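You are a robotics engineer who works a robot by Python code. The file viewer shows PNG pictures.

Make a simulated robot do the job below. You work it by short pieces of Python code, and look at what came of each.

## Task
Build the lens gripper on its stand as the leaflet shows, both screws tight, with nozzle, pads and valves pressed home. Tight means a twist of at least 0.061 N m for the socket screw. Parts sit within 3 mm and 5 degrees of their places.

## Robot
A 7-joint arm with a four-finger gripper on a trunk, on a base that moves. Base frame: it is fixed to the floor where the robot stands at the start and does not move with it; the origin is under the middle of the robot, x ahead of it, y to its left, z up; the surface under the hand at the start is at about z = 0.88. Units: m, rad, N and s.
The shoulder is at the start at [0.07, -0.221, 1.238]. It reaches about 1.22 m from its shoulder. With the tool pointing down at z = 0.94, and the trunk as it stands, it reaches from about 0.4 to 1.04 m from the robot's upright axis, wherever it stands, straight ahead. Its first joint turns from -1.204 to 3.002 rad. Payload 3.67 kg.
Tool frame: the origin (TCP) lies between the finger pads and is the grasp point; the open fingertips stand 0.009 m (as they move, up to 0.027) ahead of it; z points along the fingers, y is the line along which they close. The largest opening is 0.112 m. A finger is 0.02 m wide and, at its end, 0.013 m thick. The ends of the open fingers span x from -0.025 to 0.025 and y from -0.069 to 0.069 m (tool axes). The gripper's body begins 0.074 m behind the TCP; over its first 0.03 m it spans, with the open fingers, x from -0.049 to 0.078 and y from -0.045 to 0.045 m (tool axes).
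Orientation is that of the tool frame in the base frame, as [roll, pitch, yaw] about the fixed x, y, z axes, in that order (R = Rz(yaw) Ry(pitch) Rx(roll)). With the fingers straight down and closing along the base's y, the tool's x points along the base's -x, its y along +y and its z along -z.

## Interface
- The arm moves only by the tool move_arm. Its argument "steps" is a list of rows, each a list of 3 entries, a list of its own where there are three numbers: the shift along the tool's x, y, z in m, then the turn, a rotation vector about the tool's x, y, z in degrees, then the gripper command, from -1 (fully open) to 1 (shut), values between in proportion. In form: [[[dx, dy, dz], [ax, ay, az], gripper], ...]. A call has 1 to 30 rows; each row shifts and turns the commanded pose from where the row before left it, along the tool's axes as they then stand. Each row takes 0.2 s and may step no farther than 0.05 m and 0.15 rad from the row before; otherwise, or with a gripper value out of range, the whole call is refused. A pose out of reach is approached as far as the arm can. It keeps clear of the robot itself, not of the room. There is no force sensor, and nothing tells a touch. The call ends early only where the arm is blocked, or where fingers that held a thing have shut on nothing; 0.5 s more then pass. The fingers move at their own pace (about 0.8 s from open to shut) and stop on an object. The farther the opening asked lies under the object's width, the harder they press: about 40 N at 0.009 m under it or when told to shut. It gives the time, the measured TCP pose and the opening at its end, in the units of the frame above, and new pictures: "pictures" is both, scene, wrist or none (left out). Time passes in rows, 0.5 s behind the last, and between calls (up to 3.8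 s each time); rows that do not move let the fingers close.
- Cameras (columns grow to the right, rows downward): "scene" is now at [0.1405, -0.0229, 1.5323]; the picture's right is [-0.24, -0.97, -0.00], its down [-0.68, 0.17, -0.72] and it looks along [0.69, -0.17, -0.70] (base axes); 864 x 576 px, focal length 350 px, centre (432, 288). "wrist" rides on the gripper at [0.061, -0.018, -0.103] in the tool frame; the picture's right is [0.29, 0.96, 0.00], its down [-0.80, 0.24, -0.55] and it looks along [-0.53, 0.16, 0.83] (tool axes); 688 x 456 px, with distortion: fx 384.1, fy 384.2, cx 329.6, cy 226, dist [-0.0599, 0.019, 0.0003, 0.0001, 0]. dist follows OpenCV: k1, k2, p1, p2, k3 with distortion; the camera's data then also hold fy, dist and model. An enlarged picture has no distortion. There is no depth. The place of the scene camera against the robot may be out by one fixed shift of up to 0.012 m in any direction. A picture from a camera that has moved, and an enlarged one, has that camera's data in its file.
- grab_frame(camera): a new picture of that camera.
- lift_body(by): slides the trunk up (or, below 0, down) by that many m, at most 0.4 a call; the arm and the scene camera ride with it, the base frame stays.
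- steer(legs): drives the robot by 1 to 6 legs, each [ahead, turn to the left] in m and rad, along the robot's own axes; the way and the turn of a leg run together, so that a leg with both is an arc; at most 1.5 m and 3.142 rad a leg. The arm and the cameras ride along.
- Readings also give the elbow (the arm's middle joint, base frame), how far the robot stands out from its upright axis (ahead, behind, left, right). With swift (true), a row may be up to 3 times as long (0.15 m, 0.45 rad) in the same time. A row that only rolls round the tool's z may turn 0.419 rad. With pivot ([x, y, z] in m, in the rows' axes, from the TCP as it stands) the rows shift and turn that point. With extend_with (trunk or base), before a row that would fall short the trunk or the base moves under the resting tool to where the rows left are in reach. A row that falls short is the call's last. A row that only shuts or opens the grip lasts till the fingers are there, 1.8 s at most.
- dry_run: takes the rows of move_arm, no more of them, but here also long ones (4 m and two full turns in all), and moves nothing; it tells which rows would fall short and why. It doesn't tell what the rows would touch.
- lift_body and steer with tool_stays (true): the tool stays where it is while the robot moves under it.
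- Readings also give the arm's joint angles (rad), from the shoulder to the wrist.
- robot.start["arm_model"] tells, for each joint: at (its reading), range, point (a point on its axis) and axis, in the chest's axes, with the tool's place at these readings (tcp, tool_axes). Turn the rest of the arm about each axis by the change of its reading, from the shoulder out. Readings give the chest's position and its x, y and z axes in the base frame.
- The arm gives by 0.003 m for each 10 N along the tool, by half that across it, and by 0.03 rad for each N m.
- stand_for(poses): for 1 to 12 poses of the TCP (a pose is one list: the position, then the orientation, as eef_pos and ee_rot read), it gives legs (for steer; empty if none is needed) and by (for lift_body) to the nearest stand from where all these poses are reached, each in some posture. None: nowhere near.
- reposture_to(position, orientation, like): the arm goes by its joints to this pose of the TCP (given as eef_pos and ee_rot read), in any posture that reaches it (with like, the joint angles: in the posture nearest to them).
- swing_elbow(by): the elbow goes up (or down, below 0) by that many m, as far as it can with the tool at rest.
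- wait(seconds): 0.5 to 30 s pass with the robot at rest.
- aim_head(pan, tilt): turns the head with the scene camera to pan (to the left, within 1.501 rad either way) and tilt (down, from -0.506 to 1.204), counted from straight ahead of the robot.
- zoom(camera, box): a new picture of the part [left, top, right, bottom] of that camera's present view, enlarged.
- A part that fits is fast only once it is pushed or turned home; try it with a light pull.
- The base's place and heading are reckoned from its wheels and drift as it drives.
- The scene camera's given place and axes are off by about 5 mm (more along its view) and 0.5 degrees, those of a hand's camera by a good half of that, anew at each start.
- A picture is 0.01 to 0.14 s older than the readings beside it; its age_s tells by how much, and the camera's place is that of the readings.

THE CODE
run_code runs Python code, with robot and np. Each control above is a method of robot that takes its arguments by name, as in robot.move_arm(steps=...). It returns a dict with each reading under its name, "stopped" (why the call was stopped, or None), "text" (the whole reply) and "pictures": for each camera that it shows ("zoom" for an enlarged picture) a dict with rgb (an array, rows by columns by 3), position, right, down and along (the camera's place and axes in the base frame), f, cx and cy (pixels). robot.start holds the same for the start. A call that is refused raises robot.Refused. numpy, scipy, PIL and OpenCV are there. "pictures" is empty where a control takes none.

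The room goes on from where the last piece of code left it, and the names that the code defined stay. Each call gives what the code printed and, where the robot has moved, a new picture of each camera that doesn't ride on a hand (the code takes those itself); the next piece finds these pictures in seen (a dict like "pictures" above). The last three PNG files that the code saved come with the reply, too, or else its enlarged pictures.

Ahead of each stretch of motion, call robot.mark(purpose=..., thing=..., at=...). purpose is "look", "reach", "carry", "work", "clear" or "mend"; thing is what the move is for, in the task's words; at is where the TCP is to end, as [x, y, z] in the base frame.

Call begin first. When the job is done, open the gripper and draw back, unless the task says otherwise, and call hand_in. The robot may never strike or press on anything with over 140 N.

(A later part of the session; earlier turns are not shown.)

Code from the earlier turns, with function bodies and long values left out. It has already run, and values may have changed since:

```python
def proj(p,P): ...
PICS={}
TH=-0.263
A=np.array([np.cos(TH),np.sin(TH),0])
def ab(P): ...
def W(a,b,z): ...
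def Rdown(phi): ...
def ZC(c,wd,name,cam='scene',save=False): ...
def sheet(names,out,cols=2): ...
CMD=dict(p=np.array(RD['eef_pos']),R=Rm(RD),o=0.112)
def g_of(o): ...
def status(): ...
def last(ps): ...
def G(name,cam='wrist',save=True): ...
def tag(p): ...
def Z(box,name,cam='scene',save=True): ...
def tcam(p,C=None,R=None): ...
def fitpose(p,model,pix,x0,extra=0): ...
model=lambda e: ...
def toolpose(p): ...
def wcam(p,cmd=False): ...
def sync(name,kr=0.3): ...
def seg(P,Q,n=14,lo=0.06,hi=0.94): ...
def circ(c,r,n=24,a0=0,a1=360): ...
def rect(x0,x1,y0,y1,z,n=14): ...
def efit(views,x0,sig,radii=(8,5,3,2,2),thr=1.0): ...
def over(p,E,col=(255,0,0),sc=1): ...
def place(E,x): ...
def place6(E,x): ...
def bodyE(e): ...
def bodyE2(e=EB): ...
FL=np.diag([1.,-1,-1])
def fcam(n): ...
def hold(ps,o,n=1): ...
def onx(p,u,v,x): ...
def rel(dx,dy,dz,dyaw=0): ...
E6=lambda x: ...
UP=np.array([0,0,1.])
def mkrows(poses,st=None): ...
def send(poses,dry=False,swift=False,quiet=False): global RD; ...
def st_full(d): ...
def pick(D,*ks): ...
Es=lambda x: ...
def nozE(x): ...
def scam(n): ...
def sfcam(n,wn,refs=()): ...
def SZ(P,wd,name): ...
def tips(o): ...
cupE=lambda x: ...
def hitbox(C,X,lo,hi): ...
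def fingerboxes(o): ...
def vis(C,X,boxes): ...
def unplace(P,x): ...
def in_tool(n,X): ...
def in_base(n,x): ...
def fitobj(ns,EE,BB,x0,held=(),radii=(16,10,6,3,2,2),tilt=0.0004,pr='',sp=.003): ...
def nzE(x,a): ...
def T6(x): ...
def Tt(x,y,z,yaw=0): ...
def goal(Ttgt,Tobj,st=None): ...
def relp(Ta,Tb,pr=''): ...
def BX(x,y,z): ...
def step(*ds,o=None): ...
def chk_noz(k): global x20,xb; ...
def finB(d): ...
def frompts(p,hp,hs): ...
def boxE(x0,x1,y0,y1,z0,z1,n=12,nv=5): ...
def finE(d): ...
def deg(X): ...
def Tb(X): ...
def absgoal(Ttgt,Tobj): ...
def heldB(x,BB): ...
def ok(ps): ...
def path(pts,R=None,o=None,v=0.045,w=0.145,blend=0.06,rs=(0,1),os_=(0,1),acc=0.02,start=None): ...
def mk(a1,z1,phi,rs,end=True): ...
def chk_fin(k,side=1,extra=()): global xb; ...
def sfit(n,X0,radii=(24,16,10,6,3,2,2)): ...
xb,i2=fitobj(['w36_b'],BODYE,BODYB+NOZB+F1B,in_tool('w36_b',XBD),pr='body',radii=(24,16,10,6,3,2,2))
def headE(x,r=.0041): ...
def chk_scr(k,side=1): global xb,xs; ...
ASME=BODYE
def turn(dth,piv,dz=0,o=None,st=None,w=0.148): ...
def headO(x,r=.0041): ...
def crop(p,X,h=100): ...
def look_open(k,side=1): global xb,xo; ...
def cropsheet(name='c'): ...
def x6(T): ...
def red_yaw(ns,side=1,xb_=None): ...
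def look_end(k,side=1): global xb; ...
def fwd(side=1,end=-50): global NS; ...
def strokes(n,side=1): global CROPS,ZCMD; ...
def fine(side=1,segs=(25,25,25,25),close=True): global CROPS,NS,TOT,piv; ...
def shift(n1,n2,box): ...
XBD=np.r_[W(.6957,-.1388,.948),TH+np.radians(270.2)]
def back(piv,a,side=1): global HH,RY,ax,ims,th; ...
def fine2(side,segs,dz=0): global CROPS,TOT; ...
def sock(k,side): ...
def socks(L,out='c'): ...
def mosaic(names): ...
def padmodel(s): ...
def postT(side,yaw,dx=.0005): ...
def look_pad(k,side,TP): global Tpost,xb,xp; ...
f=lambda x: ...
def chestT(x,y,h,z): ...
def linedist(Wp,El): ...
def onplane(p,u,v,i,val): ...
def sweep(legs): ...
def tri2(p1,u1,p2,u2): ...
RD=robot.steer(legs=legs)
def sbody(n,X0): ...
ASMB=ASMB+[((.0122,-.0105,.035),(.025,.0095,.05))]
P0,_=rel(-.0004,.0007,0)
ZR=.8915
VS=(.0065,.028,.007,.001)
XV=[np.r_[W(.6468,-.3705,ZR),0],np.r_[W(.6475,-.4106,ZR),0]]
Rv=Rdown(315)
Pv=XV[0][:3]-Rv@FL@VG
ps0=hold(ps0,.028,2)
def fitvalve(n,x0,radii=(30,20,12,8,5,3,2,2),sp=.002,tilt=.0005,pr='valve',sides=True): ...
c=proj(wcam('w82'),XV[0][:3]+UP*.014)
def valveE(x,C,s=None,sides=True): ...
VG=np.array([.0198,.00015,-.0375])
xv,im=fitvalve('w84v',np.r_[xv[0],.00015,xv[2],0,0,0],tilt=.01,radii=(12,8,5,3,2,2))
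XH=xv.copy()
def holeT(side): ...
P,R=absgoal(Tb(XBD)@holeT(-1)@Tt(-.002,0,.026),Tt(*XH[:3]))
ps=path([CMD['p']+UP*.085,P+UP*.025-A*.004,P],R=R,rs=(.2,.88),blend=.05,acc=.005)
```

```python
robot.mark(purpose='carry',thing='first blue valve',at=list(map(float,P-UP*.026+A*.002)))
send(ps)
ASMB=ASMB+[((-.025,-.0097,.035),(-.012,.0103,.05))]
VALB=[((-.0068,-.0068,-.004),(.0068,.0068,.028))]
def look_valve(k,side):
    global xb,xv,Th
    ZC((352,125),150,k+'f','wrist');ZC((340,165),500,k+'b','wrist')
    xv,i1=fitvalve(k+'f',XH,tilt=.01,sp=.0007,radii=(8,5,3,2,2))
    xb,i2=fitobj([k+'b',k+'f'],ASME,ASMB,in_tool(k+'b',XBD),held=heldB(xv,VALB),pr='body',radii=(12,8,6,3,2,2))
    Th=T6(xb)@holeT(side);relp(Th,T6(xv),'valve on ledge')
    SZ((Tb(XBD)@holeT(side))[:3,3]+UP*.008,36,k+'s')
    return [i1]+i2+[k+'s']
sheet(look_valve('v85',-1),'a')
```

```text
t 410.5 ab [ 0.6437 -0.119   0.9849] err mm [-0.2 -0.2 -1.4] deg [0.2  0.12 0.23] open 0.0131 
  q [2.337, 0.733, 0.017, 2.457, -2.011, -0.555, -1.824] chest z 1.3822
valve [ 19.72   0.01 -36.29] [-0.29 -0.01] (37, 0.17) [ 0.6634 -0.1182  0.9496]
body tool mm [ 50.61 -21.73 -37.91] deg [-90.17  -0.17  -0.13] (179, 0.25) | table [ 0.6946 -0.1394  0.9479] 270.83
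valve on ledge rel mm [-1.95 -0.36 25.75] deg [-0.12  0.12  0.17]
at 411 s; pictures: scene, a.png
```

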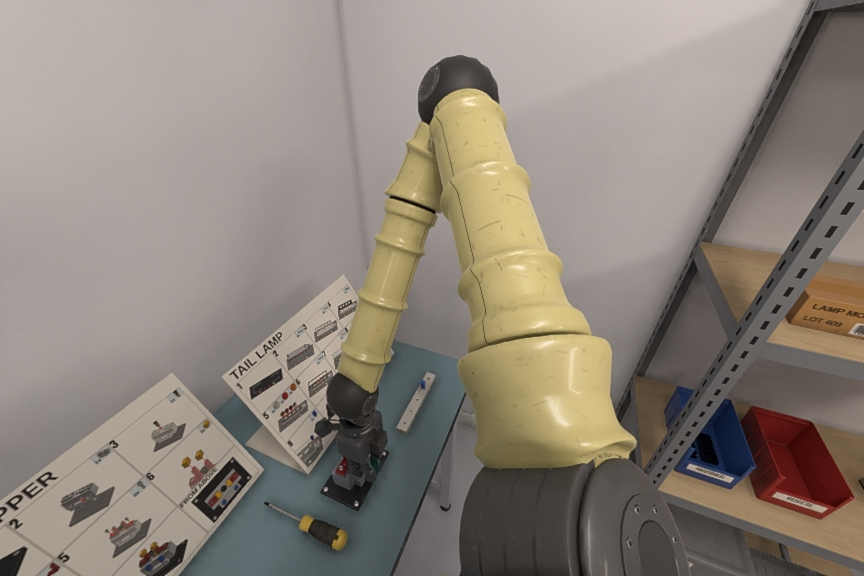

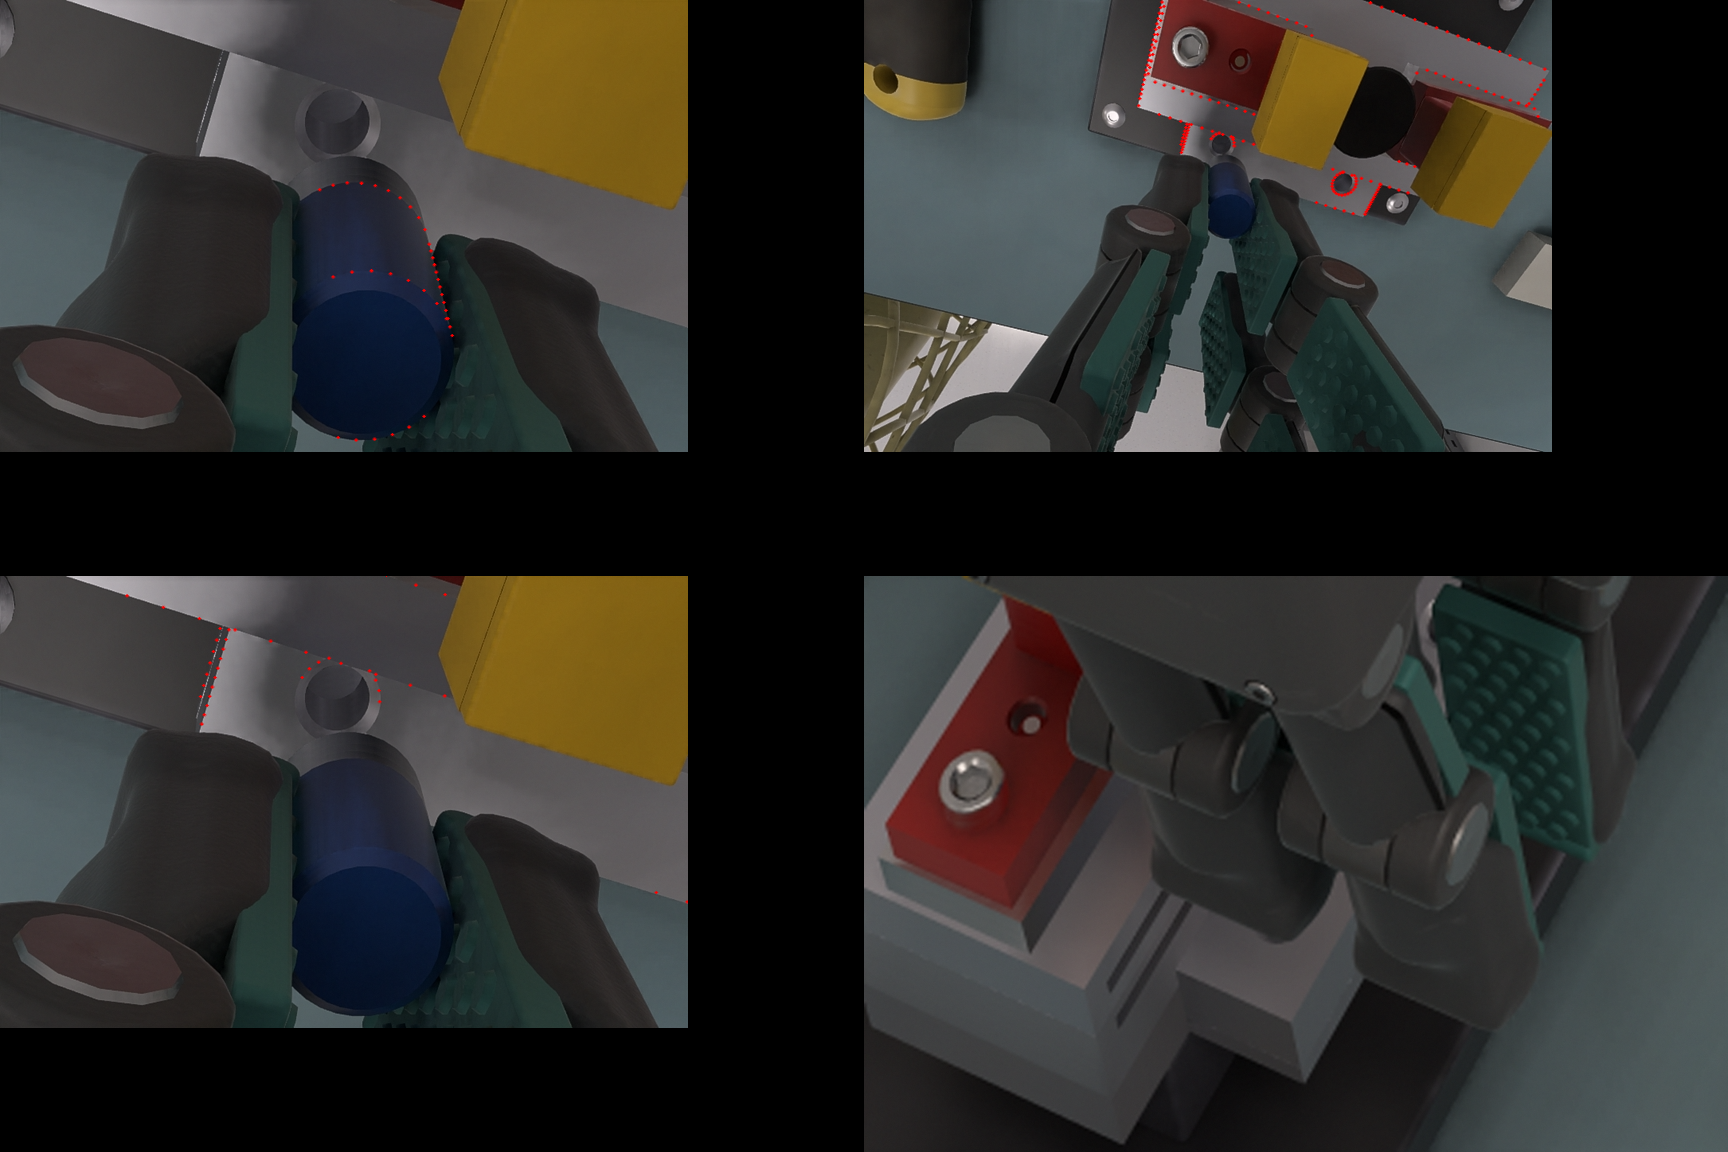

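```python
sync('v85f')
P,R=rel(*((Th@[-.0001,0,.0115,1])[:3]-xv[:3]))
send(path([P],acc=.003))
sheet(look_valve('v86',-1),'a')
```

```text
t 411.6 ab [ 0.6452 -0.1177  0.9731] err mm [-0.4  0.6  1.4] deg [0.27 0.13 0.17] open 0.0131 
  q [2.292, 0.742, 0.04, 2.442, -2.046, -0.564, -1.798] chest z 1.3822
valve [ 19.71   0.03 -36.32] [-0.22  0.01] (36, 0.2) [ 0.6646 -0.1175  0.9371]
body tool mm [ 49.11 -22.71 -24.54] deg [-90.19  -0.23  -0.16] (156, 0.25) | table [ 0.6944 -0.1397  0.9487] 270.83
valve on ledge rel mm [-0.51  0.68 12.39] deg [0.01 0.17 0.19]
at 412 s; pictures: scene, a.png
```

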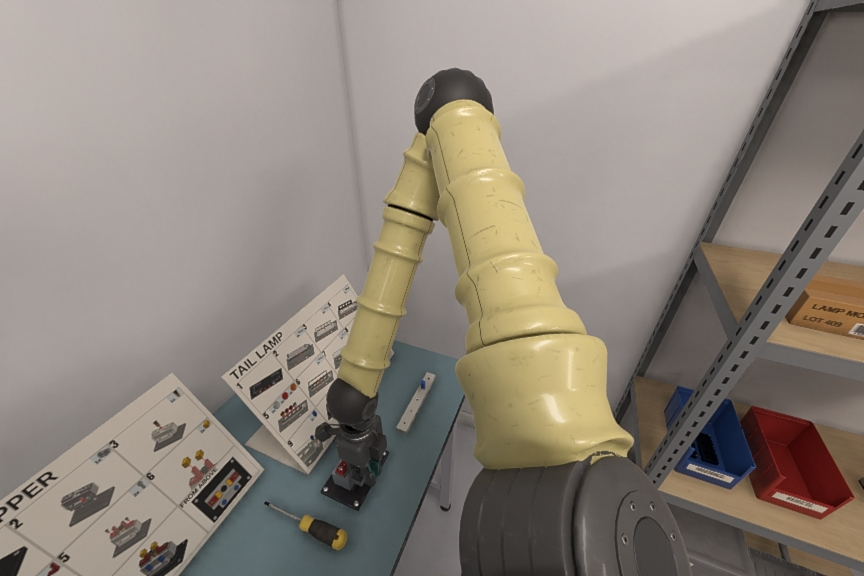

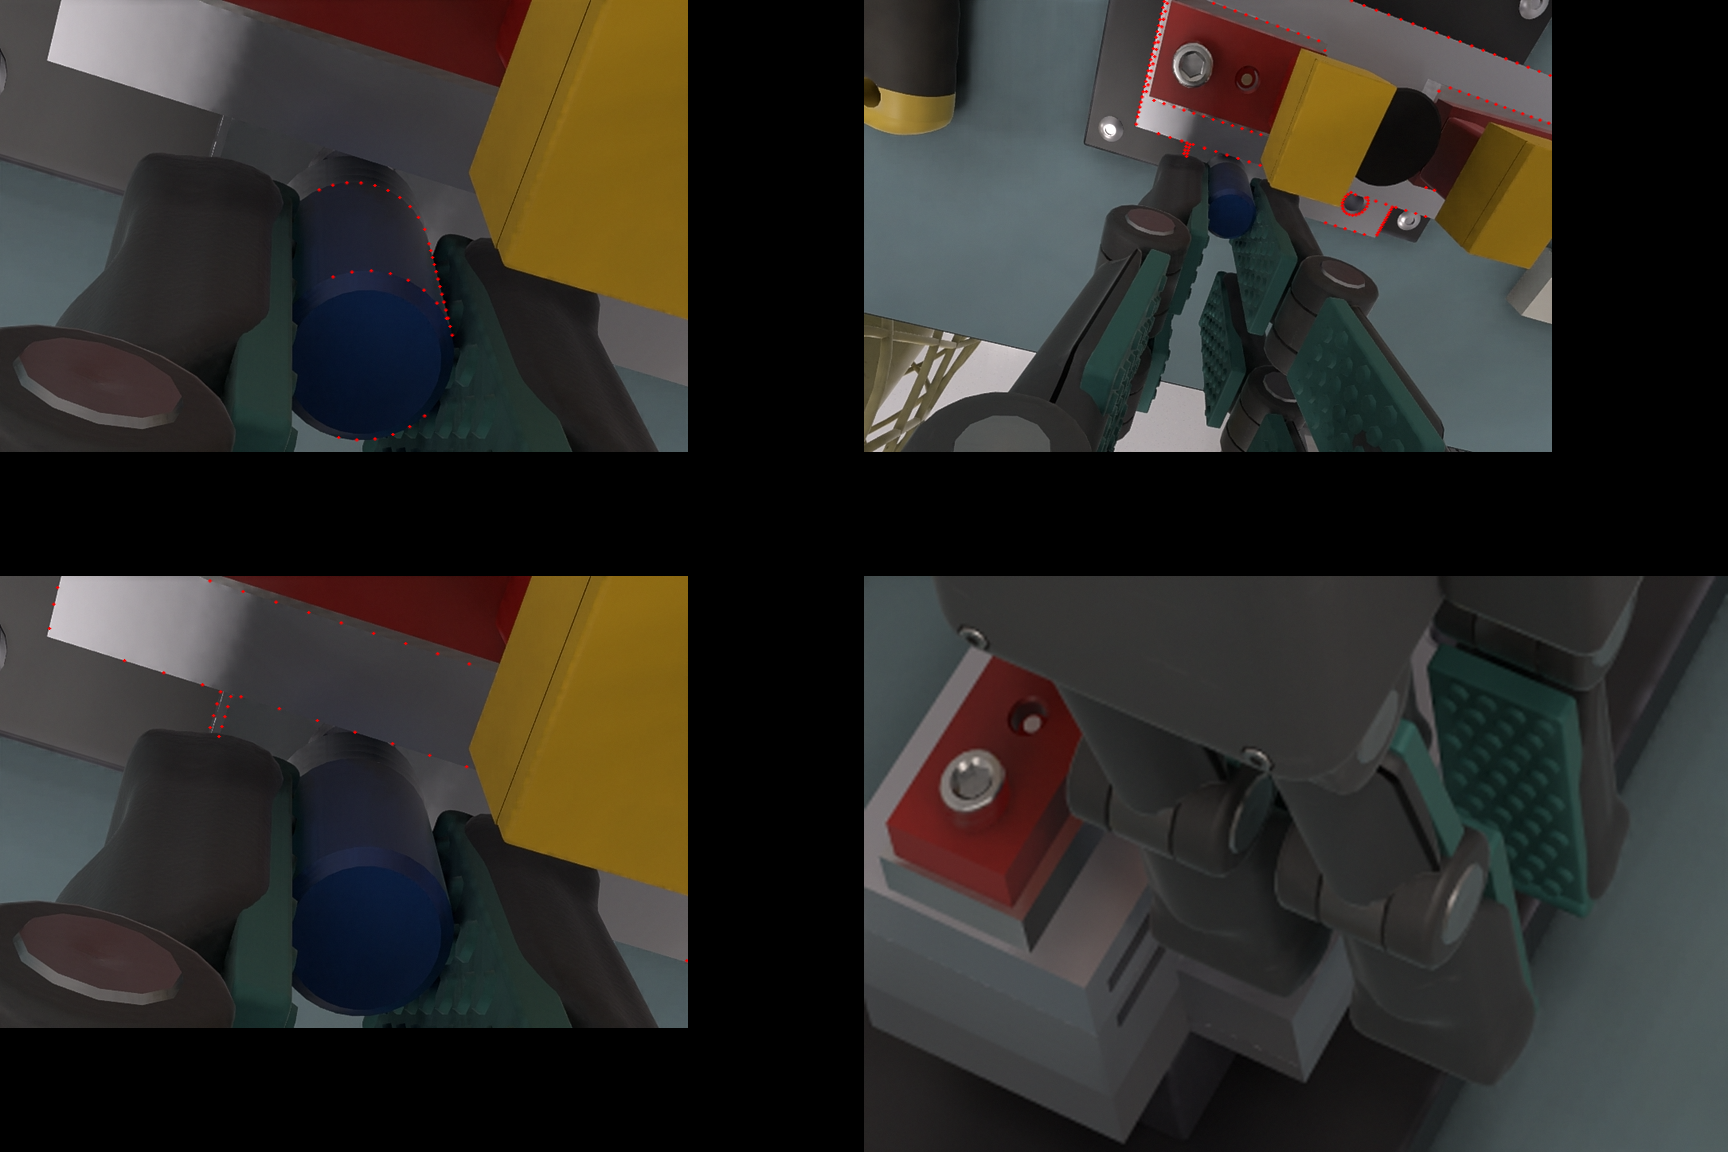

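```python
P0,_=rel(.0004,-.0006,0)
send([(P0-UP*d/1000,CMD['R'],0.) for d in(1.5,3.8,6.2,8.5)])
sheet(look_valve('v87',-1),'a')
```

```text
t 412.7 ab [ 0.6442 -0.1186  0.966 ] err mm [-1.9  0.3  2.8] deg [0.15 0.08 0.06] open 0.0131 
  q [2.269, 0.757, 0.052, 2.433, -2.059, -0.578, -1.792] chest z 1.3823
valve [ 19.68   0.01 -36.41] [-0.2  -0.08] (33, 0.24) [ 0.664  -0.118   0.9296]
body tool mm [ 48.82 -21.9  -18.45] deg [-90.01  -0.19  -0.12] (133, 0.25) | table [ 0.6935 -0.1395  0.9475] 270.88
valve on ledge rel mm [-0.18 -0.03  6.18] deg [-0.    0.04  0.01]
at 413 s; pictures: scene, a.png
```

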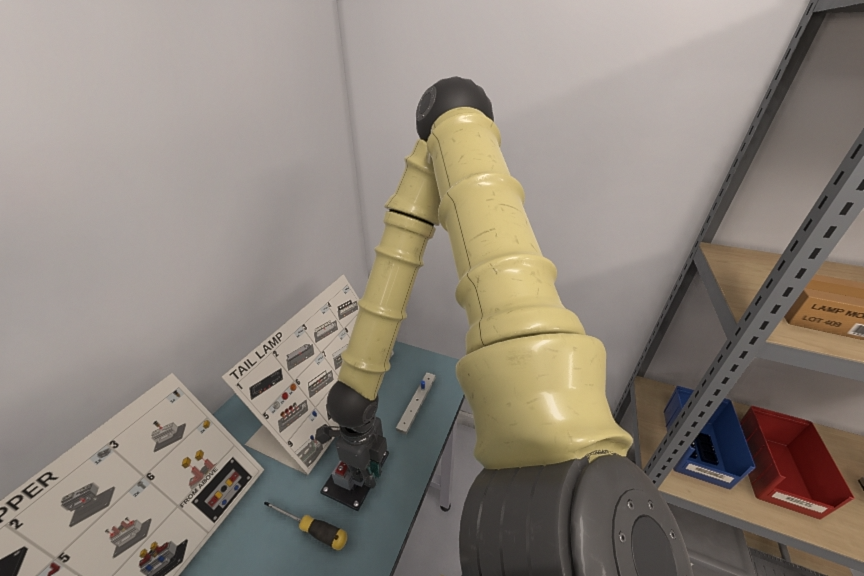

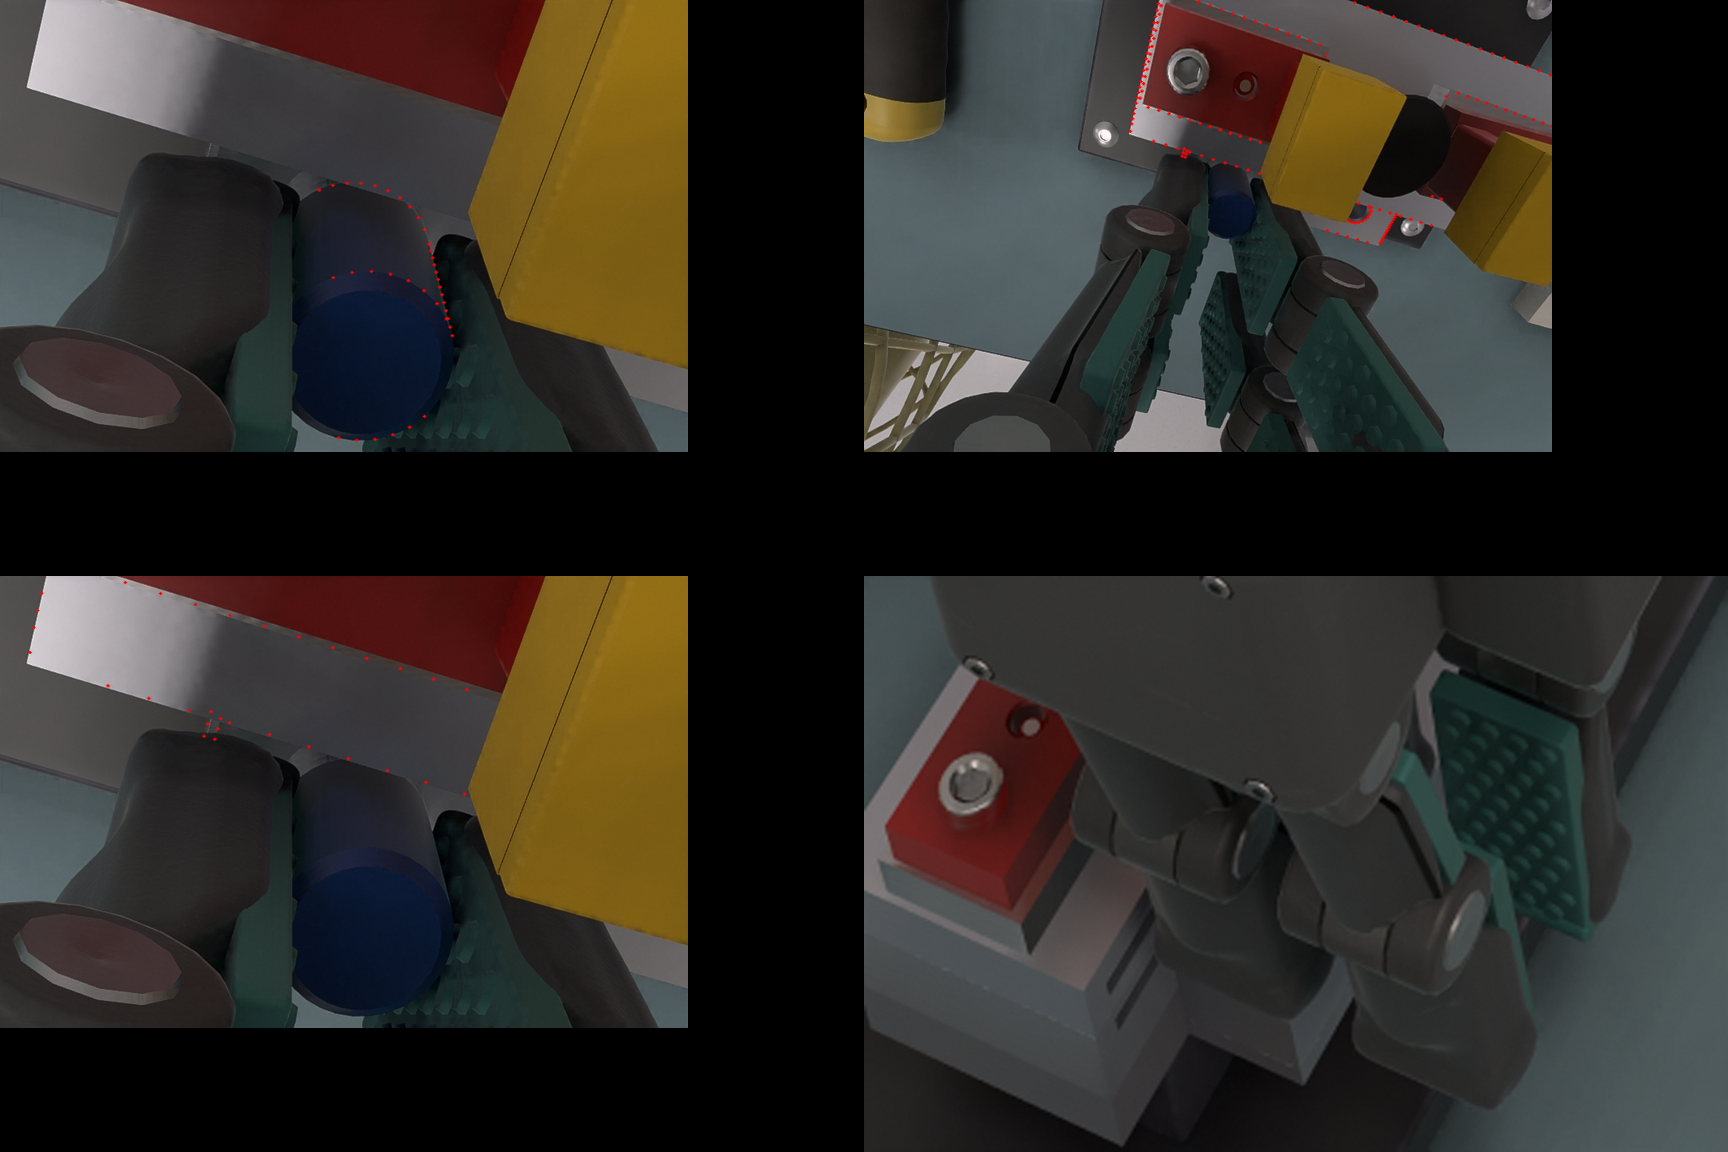

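```python
g=lambda n:(255*(PICS[n]['rgb']/255.)**.55).astype(np.uint8)
sheet([g('w9_stand'),g('s9_stand'),g('o1'),g('s82')],'a')
```

```text
at 413 s; pictures: a.png
```

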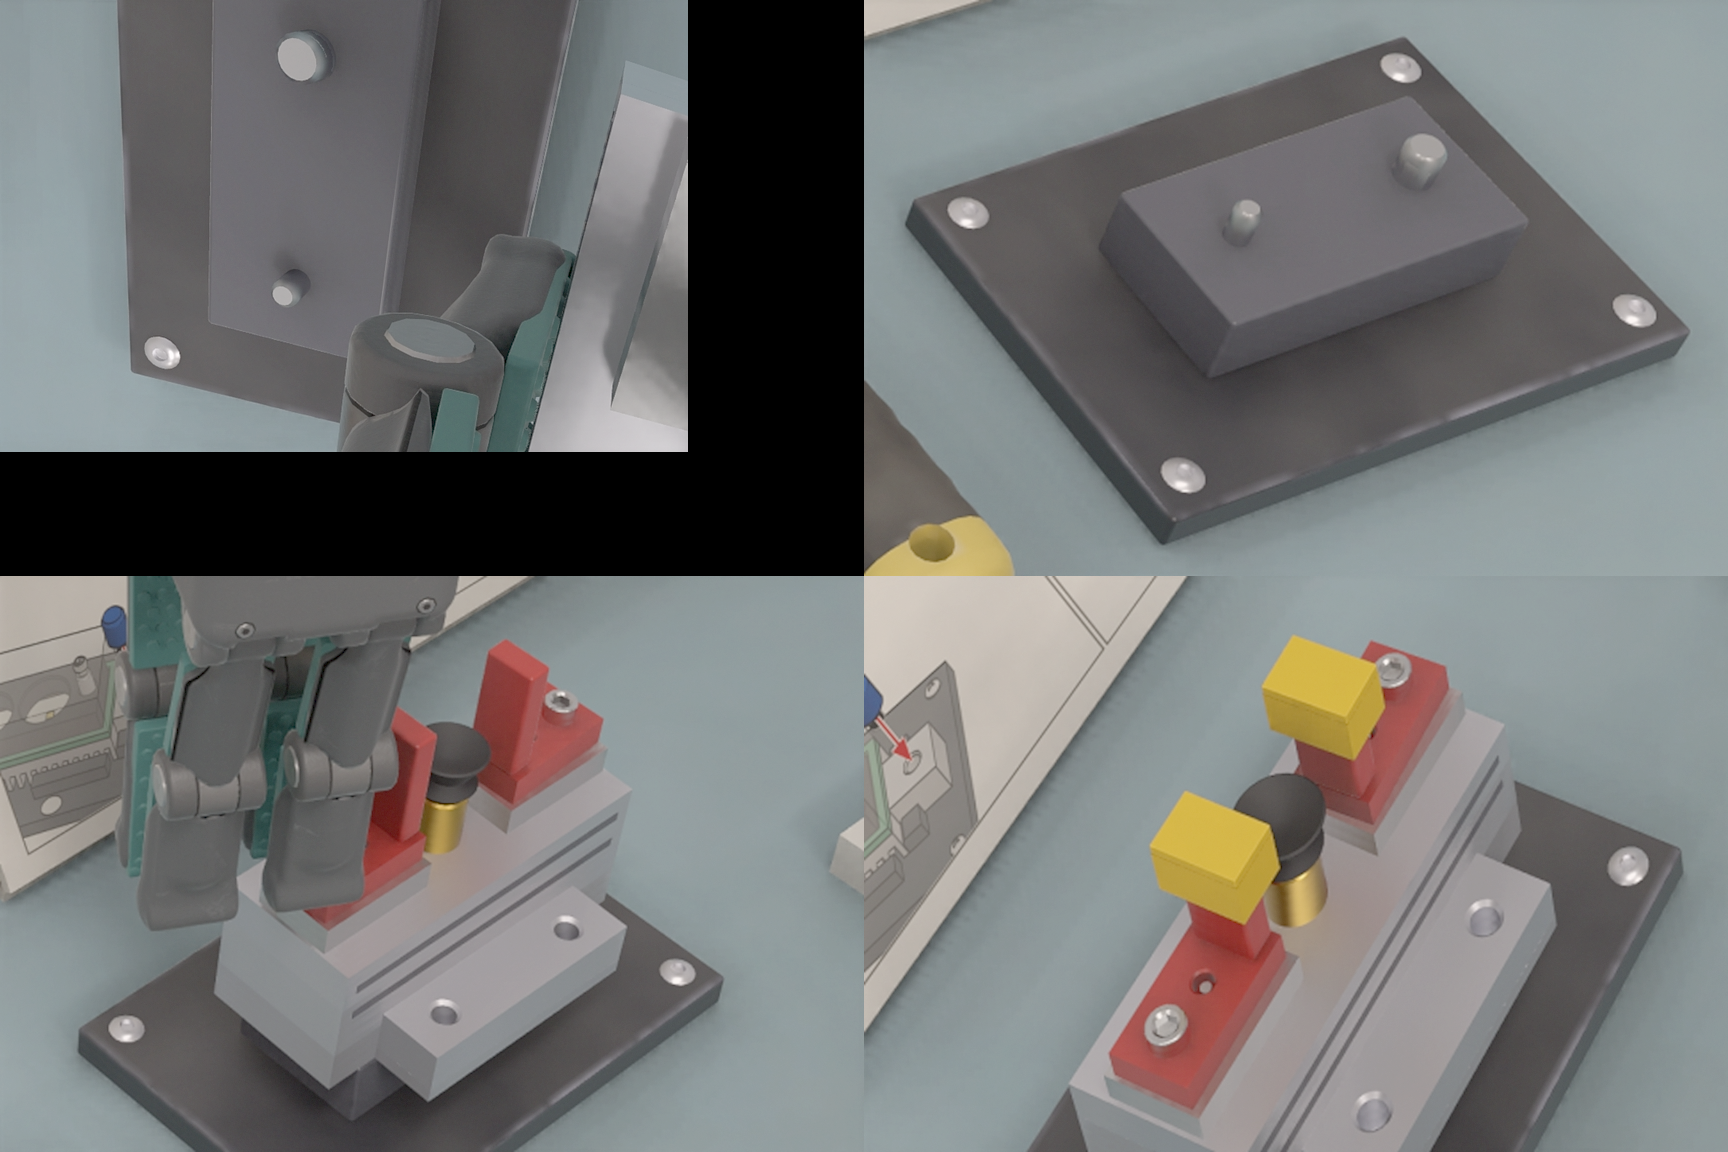

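```python
robot.mark(purpose='work',thing='first blue valve',at=list(map(float,np.array(RD['eef_pos'])-UP*.006)))
P0=P0+A*.0004
send([(P0-UP*d/1000,CMD['R'],0.) for d in(10.5,12.5,14.5,16)])
sheet(look_valve('v88',-1),'a')
```

```text
t 413.6 ab [ 0.6442 -0.1196  0.9596] err mm [-2.3 -0.7  3.9] deg [-0.08 -0.21 -0.17] open 0.0131 
  q [2.251, 0.764, 0.061, 2.428, -2.084, -0.585, -1.777] chest z 1.3823
valve [ 19.83   0.07 -36.21] [-0.17  0.03] (26, 0.23) [ 0.6646 -0.1184  0.9238]
body tool mm [ 48.67 -21.96 -12.2 ] deg [-90.04   0.03   0.17] (134, 0.25) | table [ 0.6936 -0.14    0.9479] 270.76
valve on ledge rel mm [ 0.21 -0.   -0.11] deg [-0.21 -0.14  0.04]
at 414 s; pictures: scene, a.png
```

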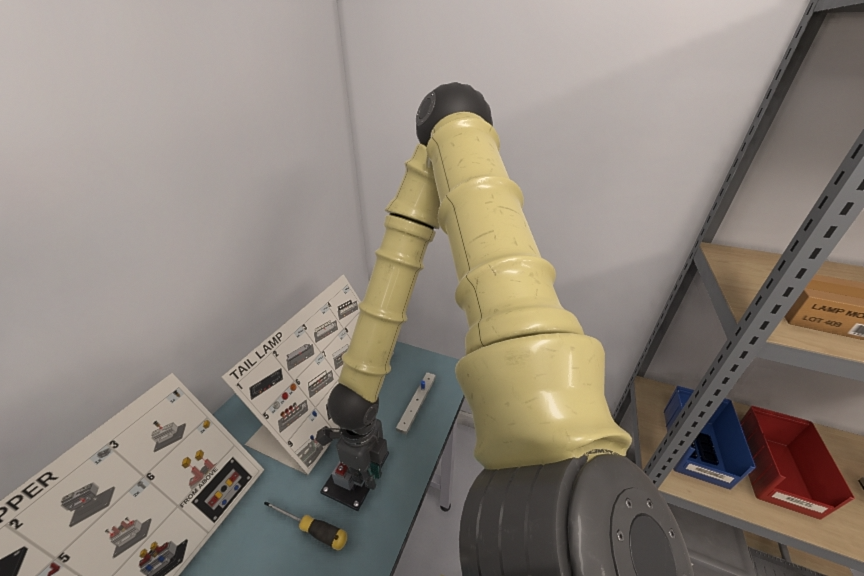

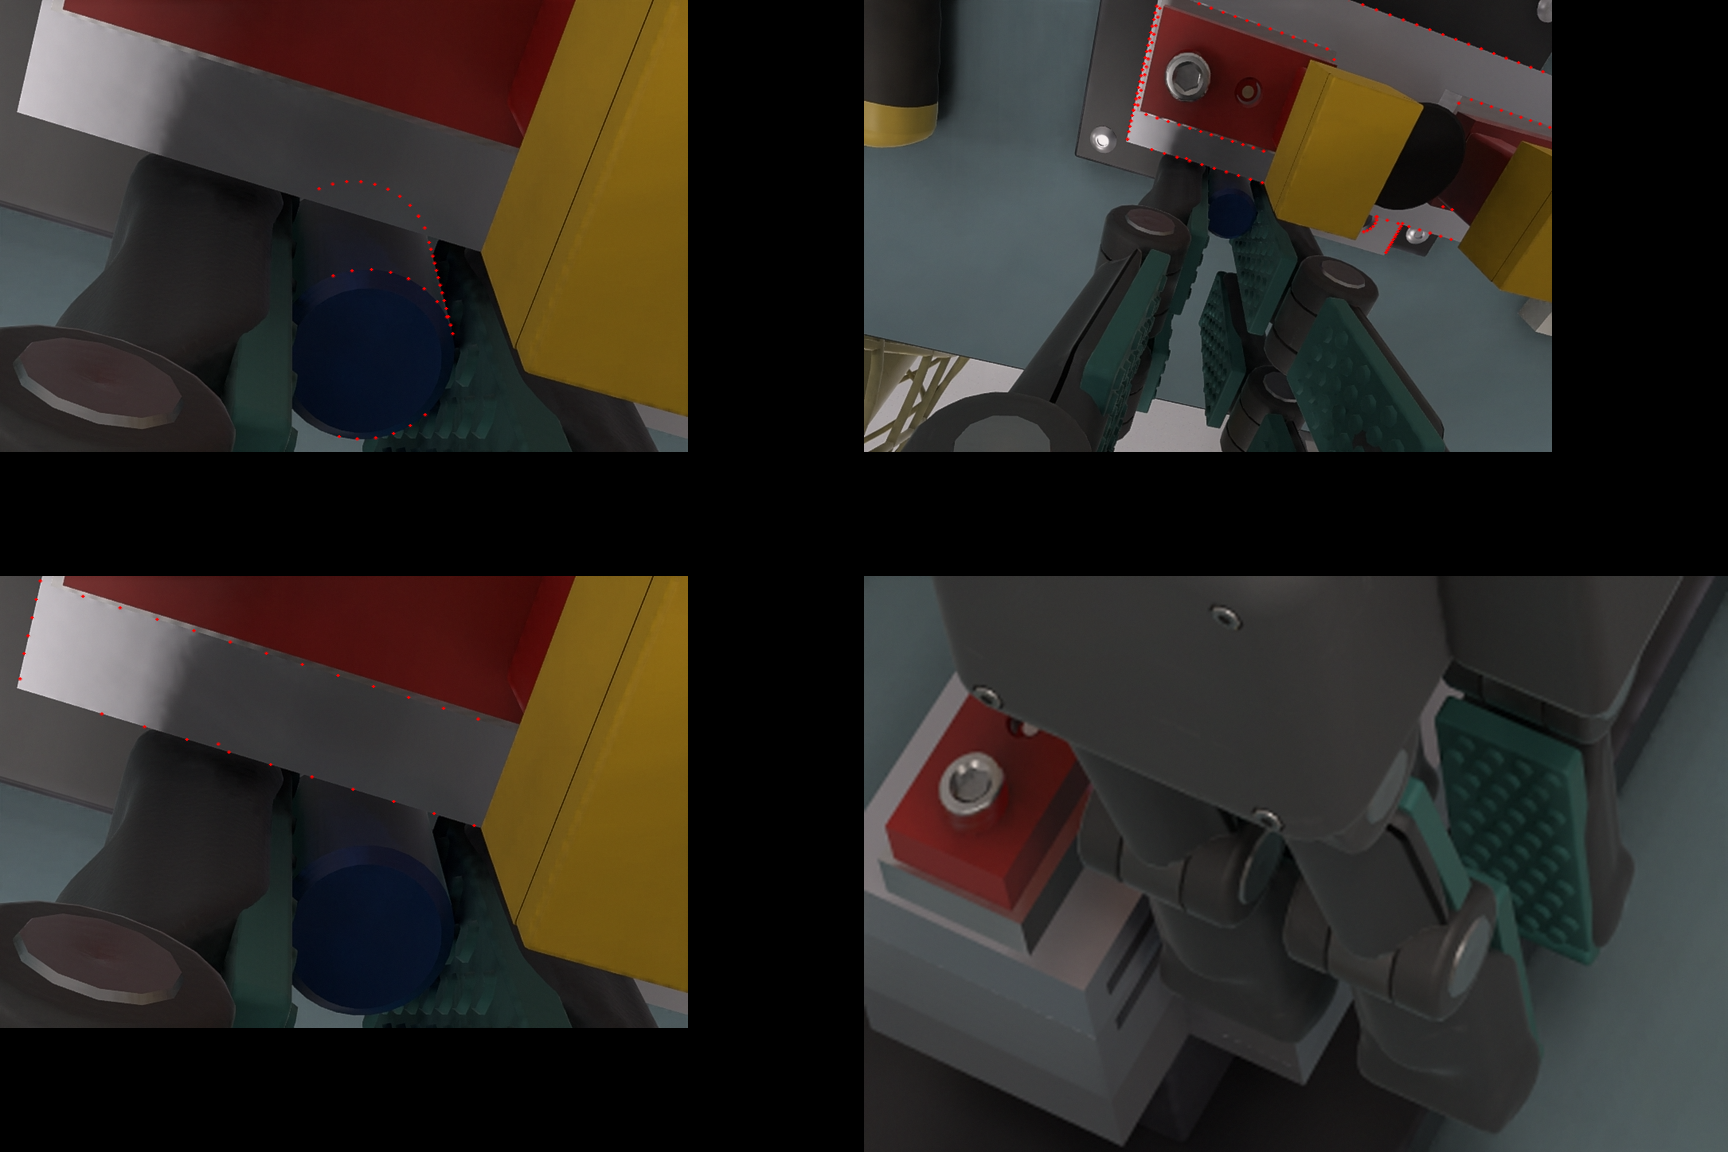

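```python
send([(P0+A*.0002*i-UP*d/1000,CMD['R'],0.) for i,d in enumerate((17.7,19.2,20.3),1)])
sheet(look_valve('v89',-1),'a')
```

```text
t 414.5 ab [ 0.644  -0.1196  0.9591] err mm [-3.  -0.6  7.7] deg [-0.13 -0.5  -0.  ] open 0.0131 
  q [2.248, 0.773, 0.063, 2.429, -2.103, -0.593, -1.766] chest z 1.383
valve [ 19.81   0.15 -35.9 ] [-0.07  0.42] (27, 0.23) [ 0.6648 -0.1181  0.9239]
body tool mm [ 48.63 -22.   -12.14] deg [-90.15   0.1    0.56] (133, 0.24) | table [ 0.6937 -0.1397  0.9479] 270.74
valve on ledge rel mm [ 0.36  0.03 -0.08] deg [-0.18 -0.14  0.15]
at 415 s; pictures: scene, a.png
```

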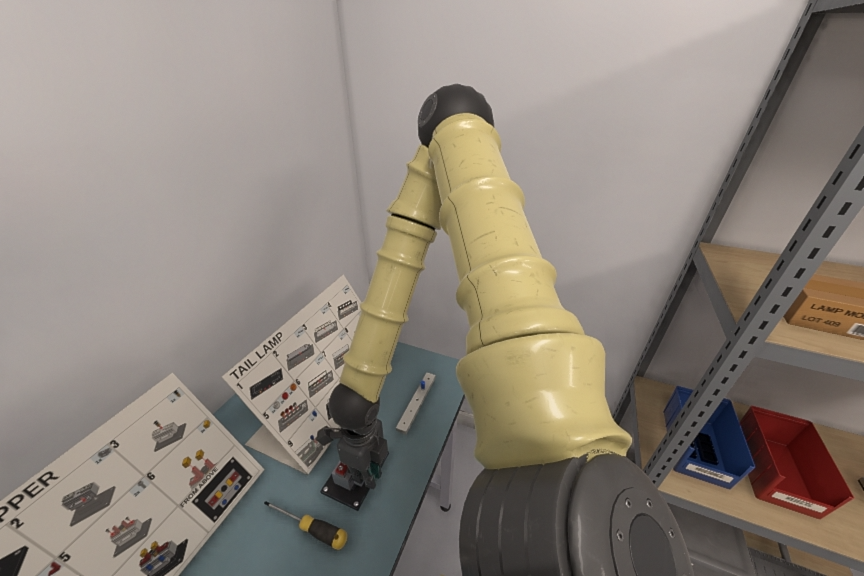

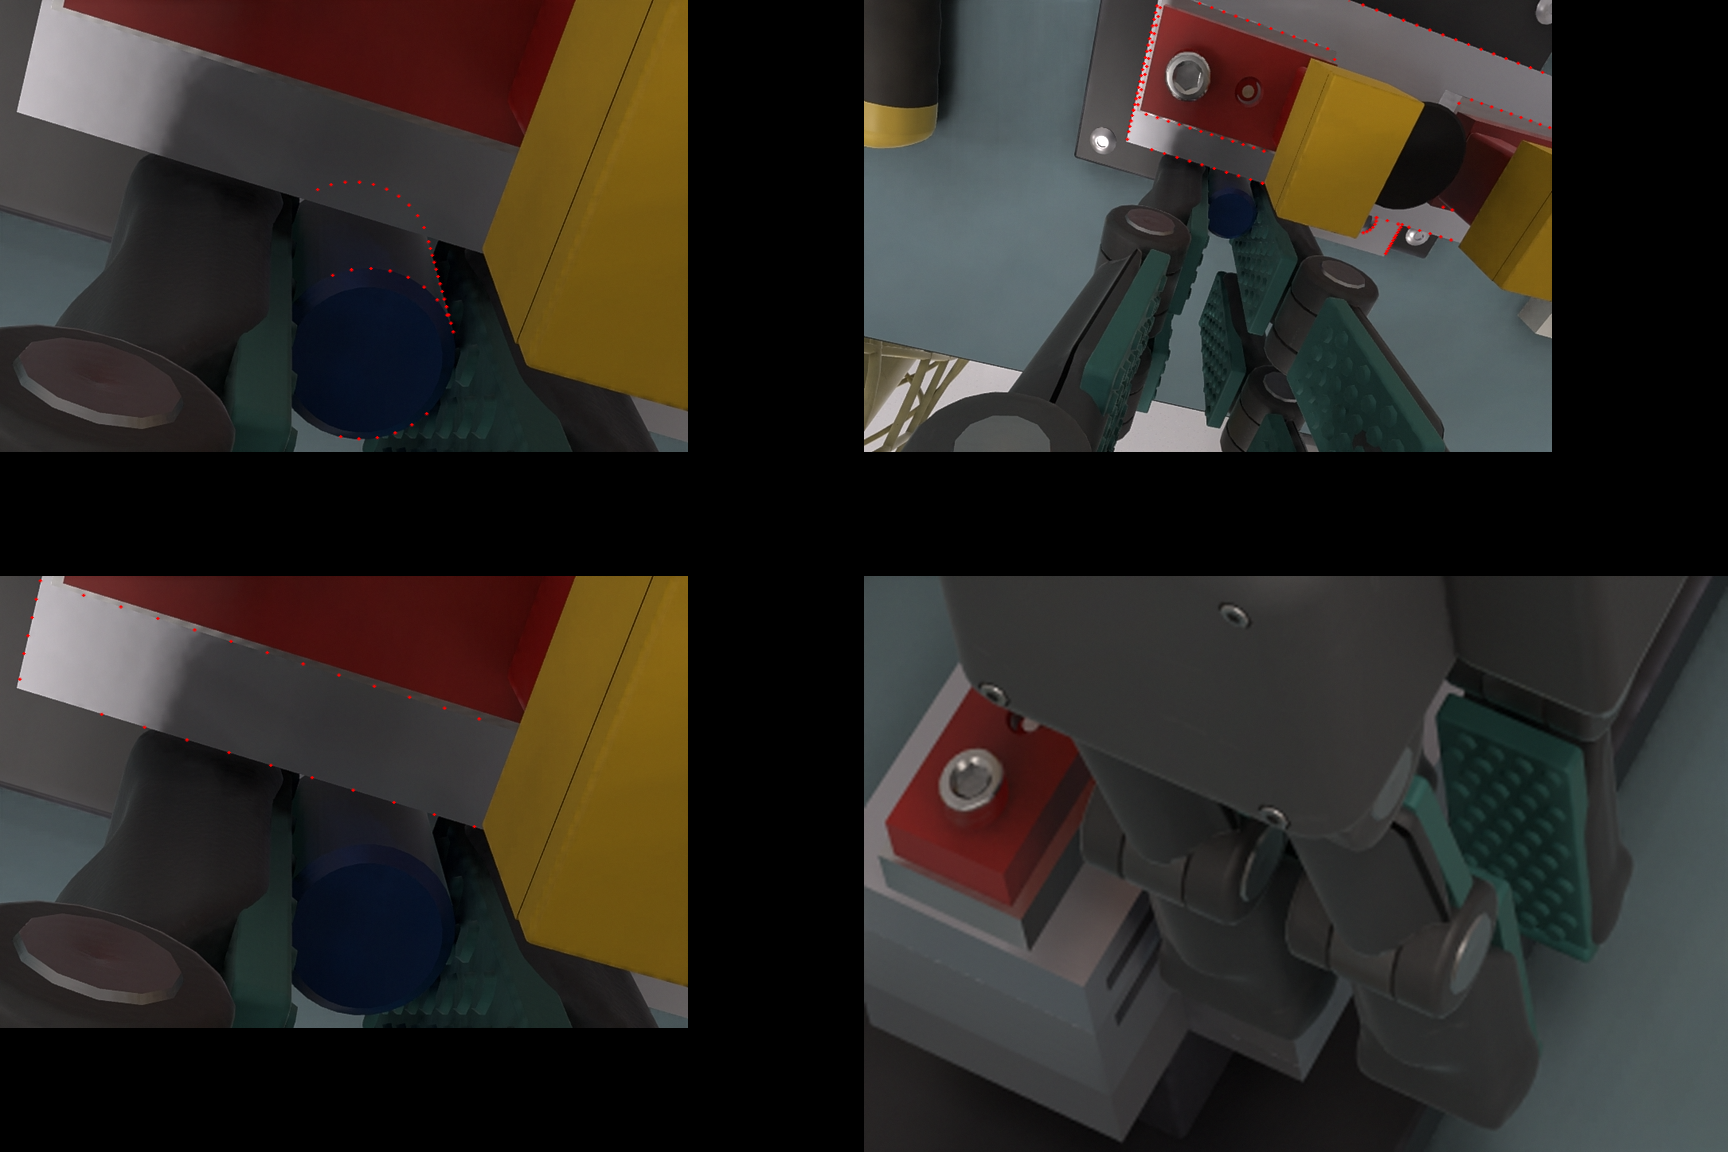

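```python
P0=P0-A*.0004
send([(P0-UP*d/1000,CMD['R'],0.) for d in(17,14,11.8,10.2)])
sheet(look_valve('v90',-1),'a')
```

```text
t 415.7 ab [ 0.6457 -0.1199  0.9616] err mm [-0.4 -0.9  0.1] deg [-0.02  0.19 -0.  ] open 0.0131 
  q [2.257, 0.756, 0.056, 2.429, -2.073, -0.578, -1.782] chest z 1.3826
valve [ 19.75   0.2  -35.85] [0.14 0.55] (27, 0.21) [ 0.6656 -0.1194  0.9258]
body tool mm [ 48.94 -21.88 -11.97] deg [-90.27   0.02  -0.2 ] (114, 0.64) | table [ 0.6953 -0.1409  0.9496] 270.65
valve on ledge rel mm [-0.38 -0.07  0.21] deg [0.11 0.75 0.27]
at 416 s; pictures: scene, a.png
```

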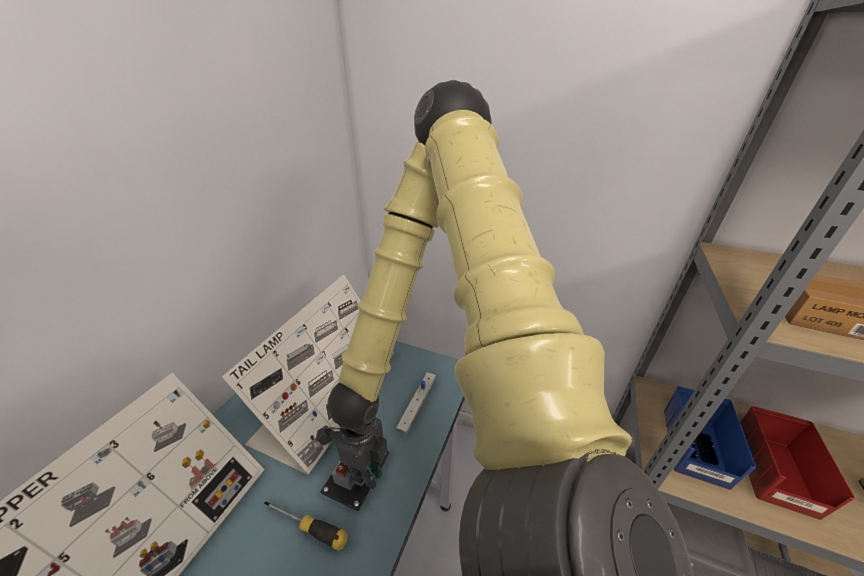

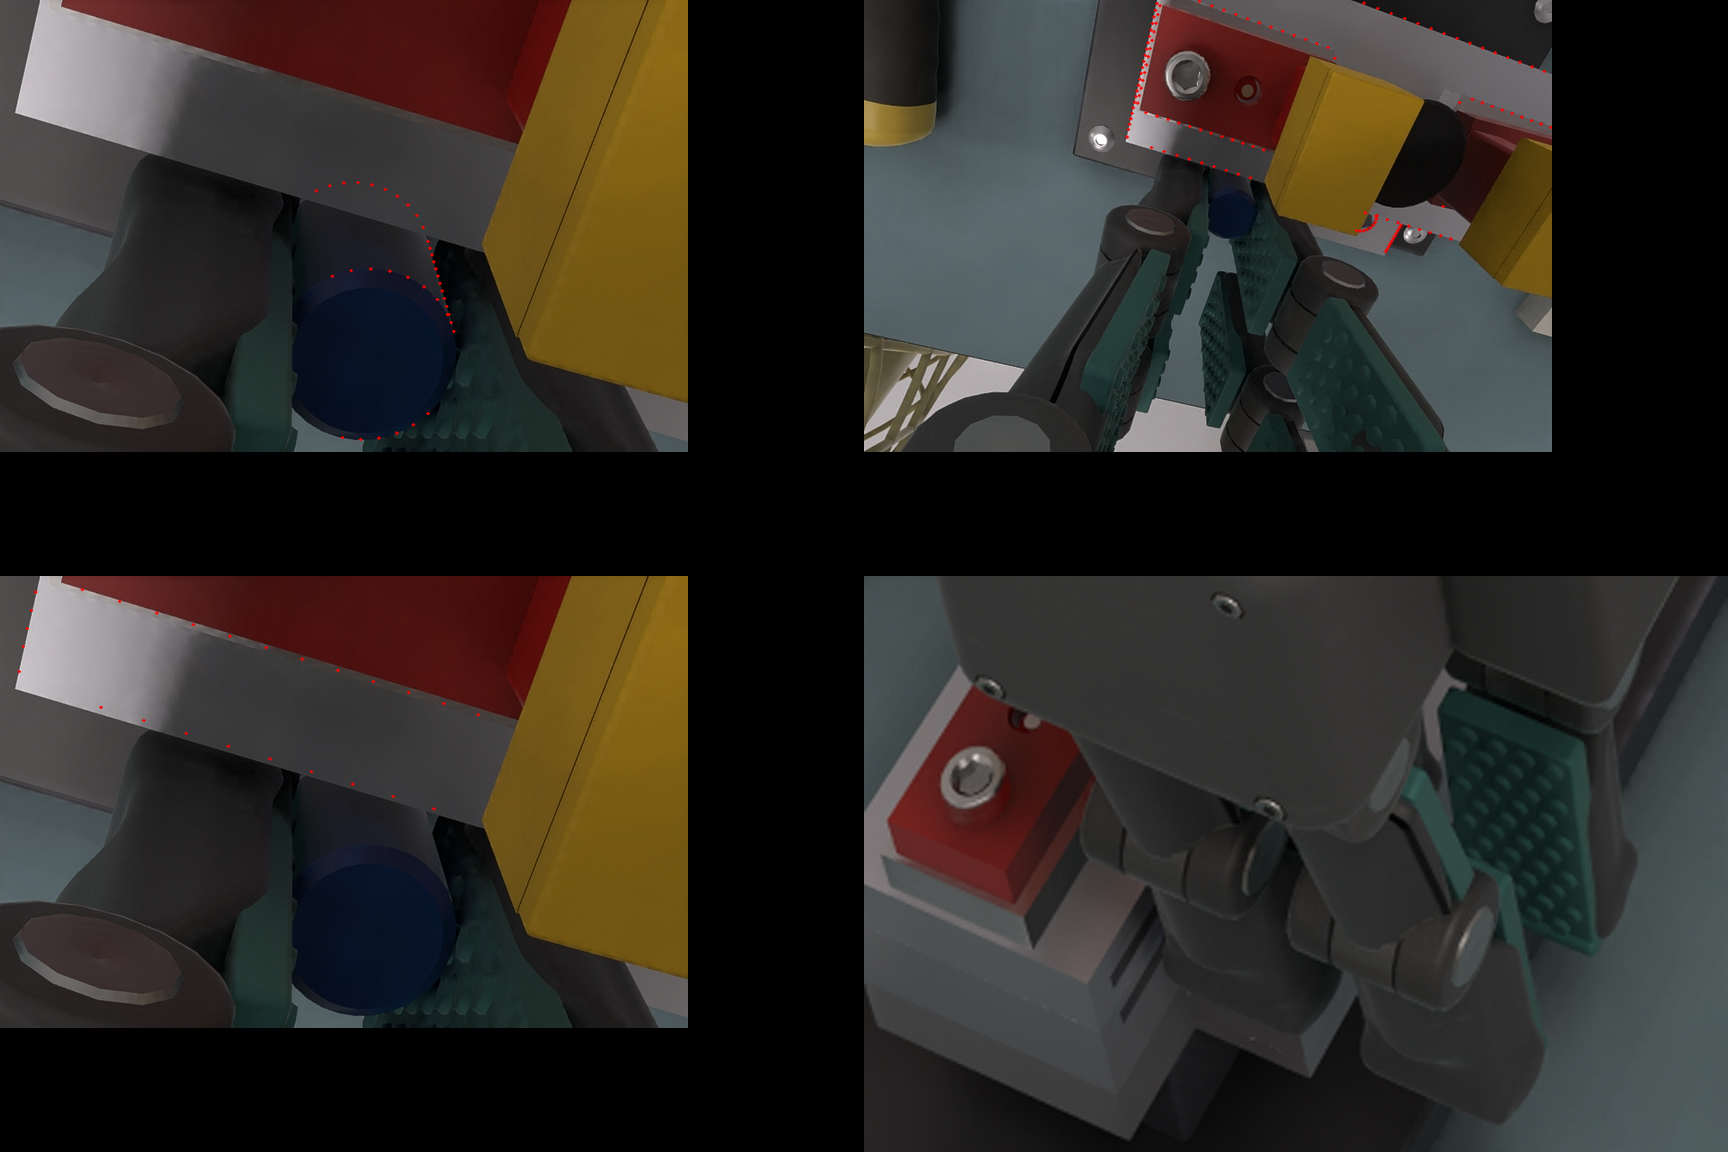

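```python
Rv=Rdown(320);Pv=XV[1][:3]-Rv@FL@VG
ps0=[(P0-UP*d/1000,CMD['R'],0.) for d in(12.8,14.8)];ps0=hold(ps0,.024,2)
ps=ps0+path([last(ps0)['p']+UP*.055-A*.002,Pv+UP*.08,Pv+UP*.032],R=Rv,rs=(.2,.9),start=last(ps0),blend=.04,acc=.006)
print(len(ps),ok(ps),[ab(p).round(3).tolist() for p,_,_ in ps[3:11]])
robot.mark(purpose='reach',thing='second blue valve',at=list(map(float,Pv)))
send(ps)
G('w91',save=False);c=proj(wcam('w91'),XV[1][:3]+UP*.014);ZC(c,130,'w91v','wrist')
xv,im=fitvalve('w91v',in_tool('w91v',XV[1]))
SZ(XBD[:3]-UP*.005,90,'s91');sheet(['w91',im,'s91'],'a')
```

```text
24 every row is in reach [[0.646, -0.119, 0.957], [0.646, -0.119, 0.962], [0.646, -0.119, 0.97], [0.645, -0.119, 0.98], [0.645, -0.12, 0.994], [0.644, -0.131, 1.006], [0.643, -0.149, 1.011], [0.642, -0.171, 1.011]]
t 421.1 ab [ 0.632  -0.398   0.9603] err mm [-0.2  0.  -0.7] deg [ 0.11 -0.1   0.24] open 0.0234 
  q [2.576, 0.925, -0.436, 2.051, -1.326, -0.405, -2.258] chest z 1.3835
valve [ 20.01   0.09 -69.05] [-0.19  0.04] (67, 0.25) [ 0.6479 -0.41    0.8917]
at 421 s; pictures: scene, a.png
```

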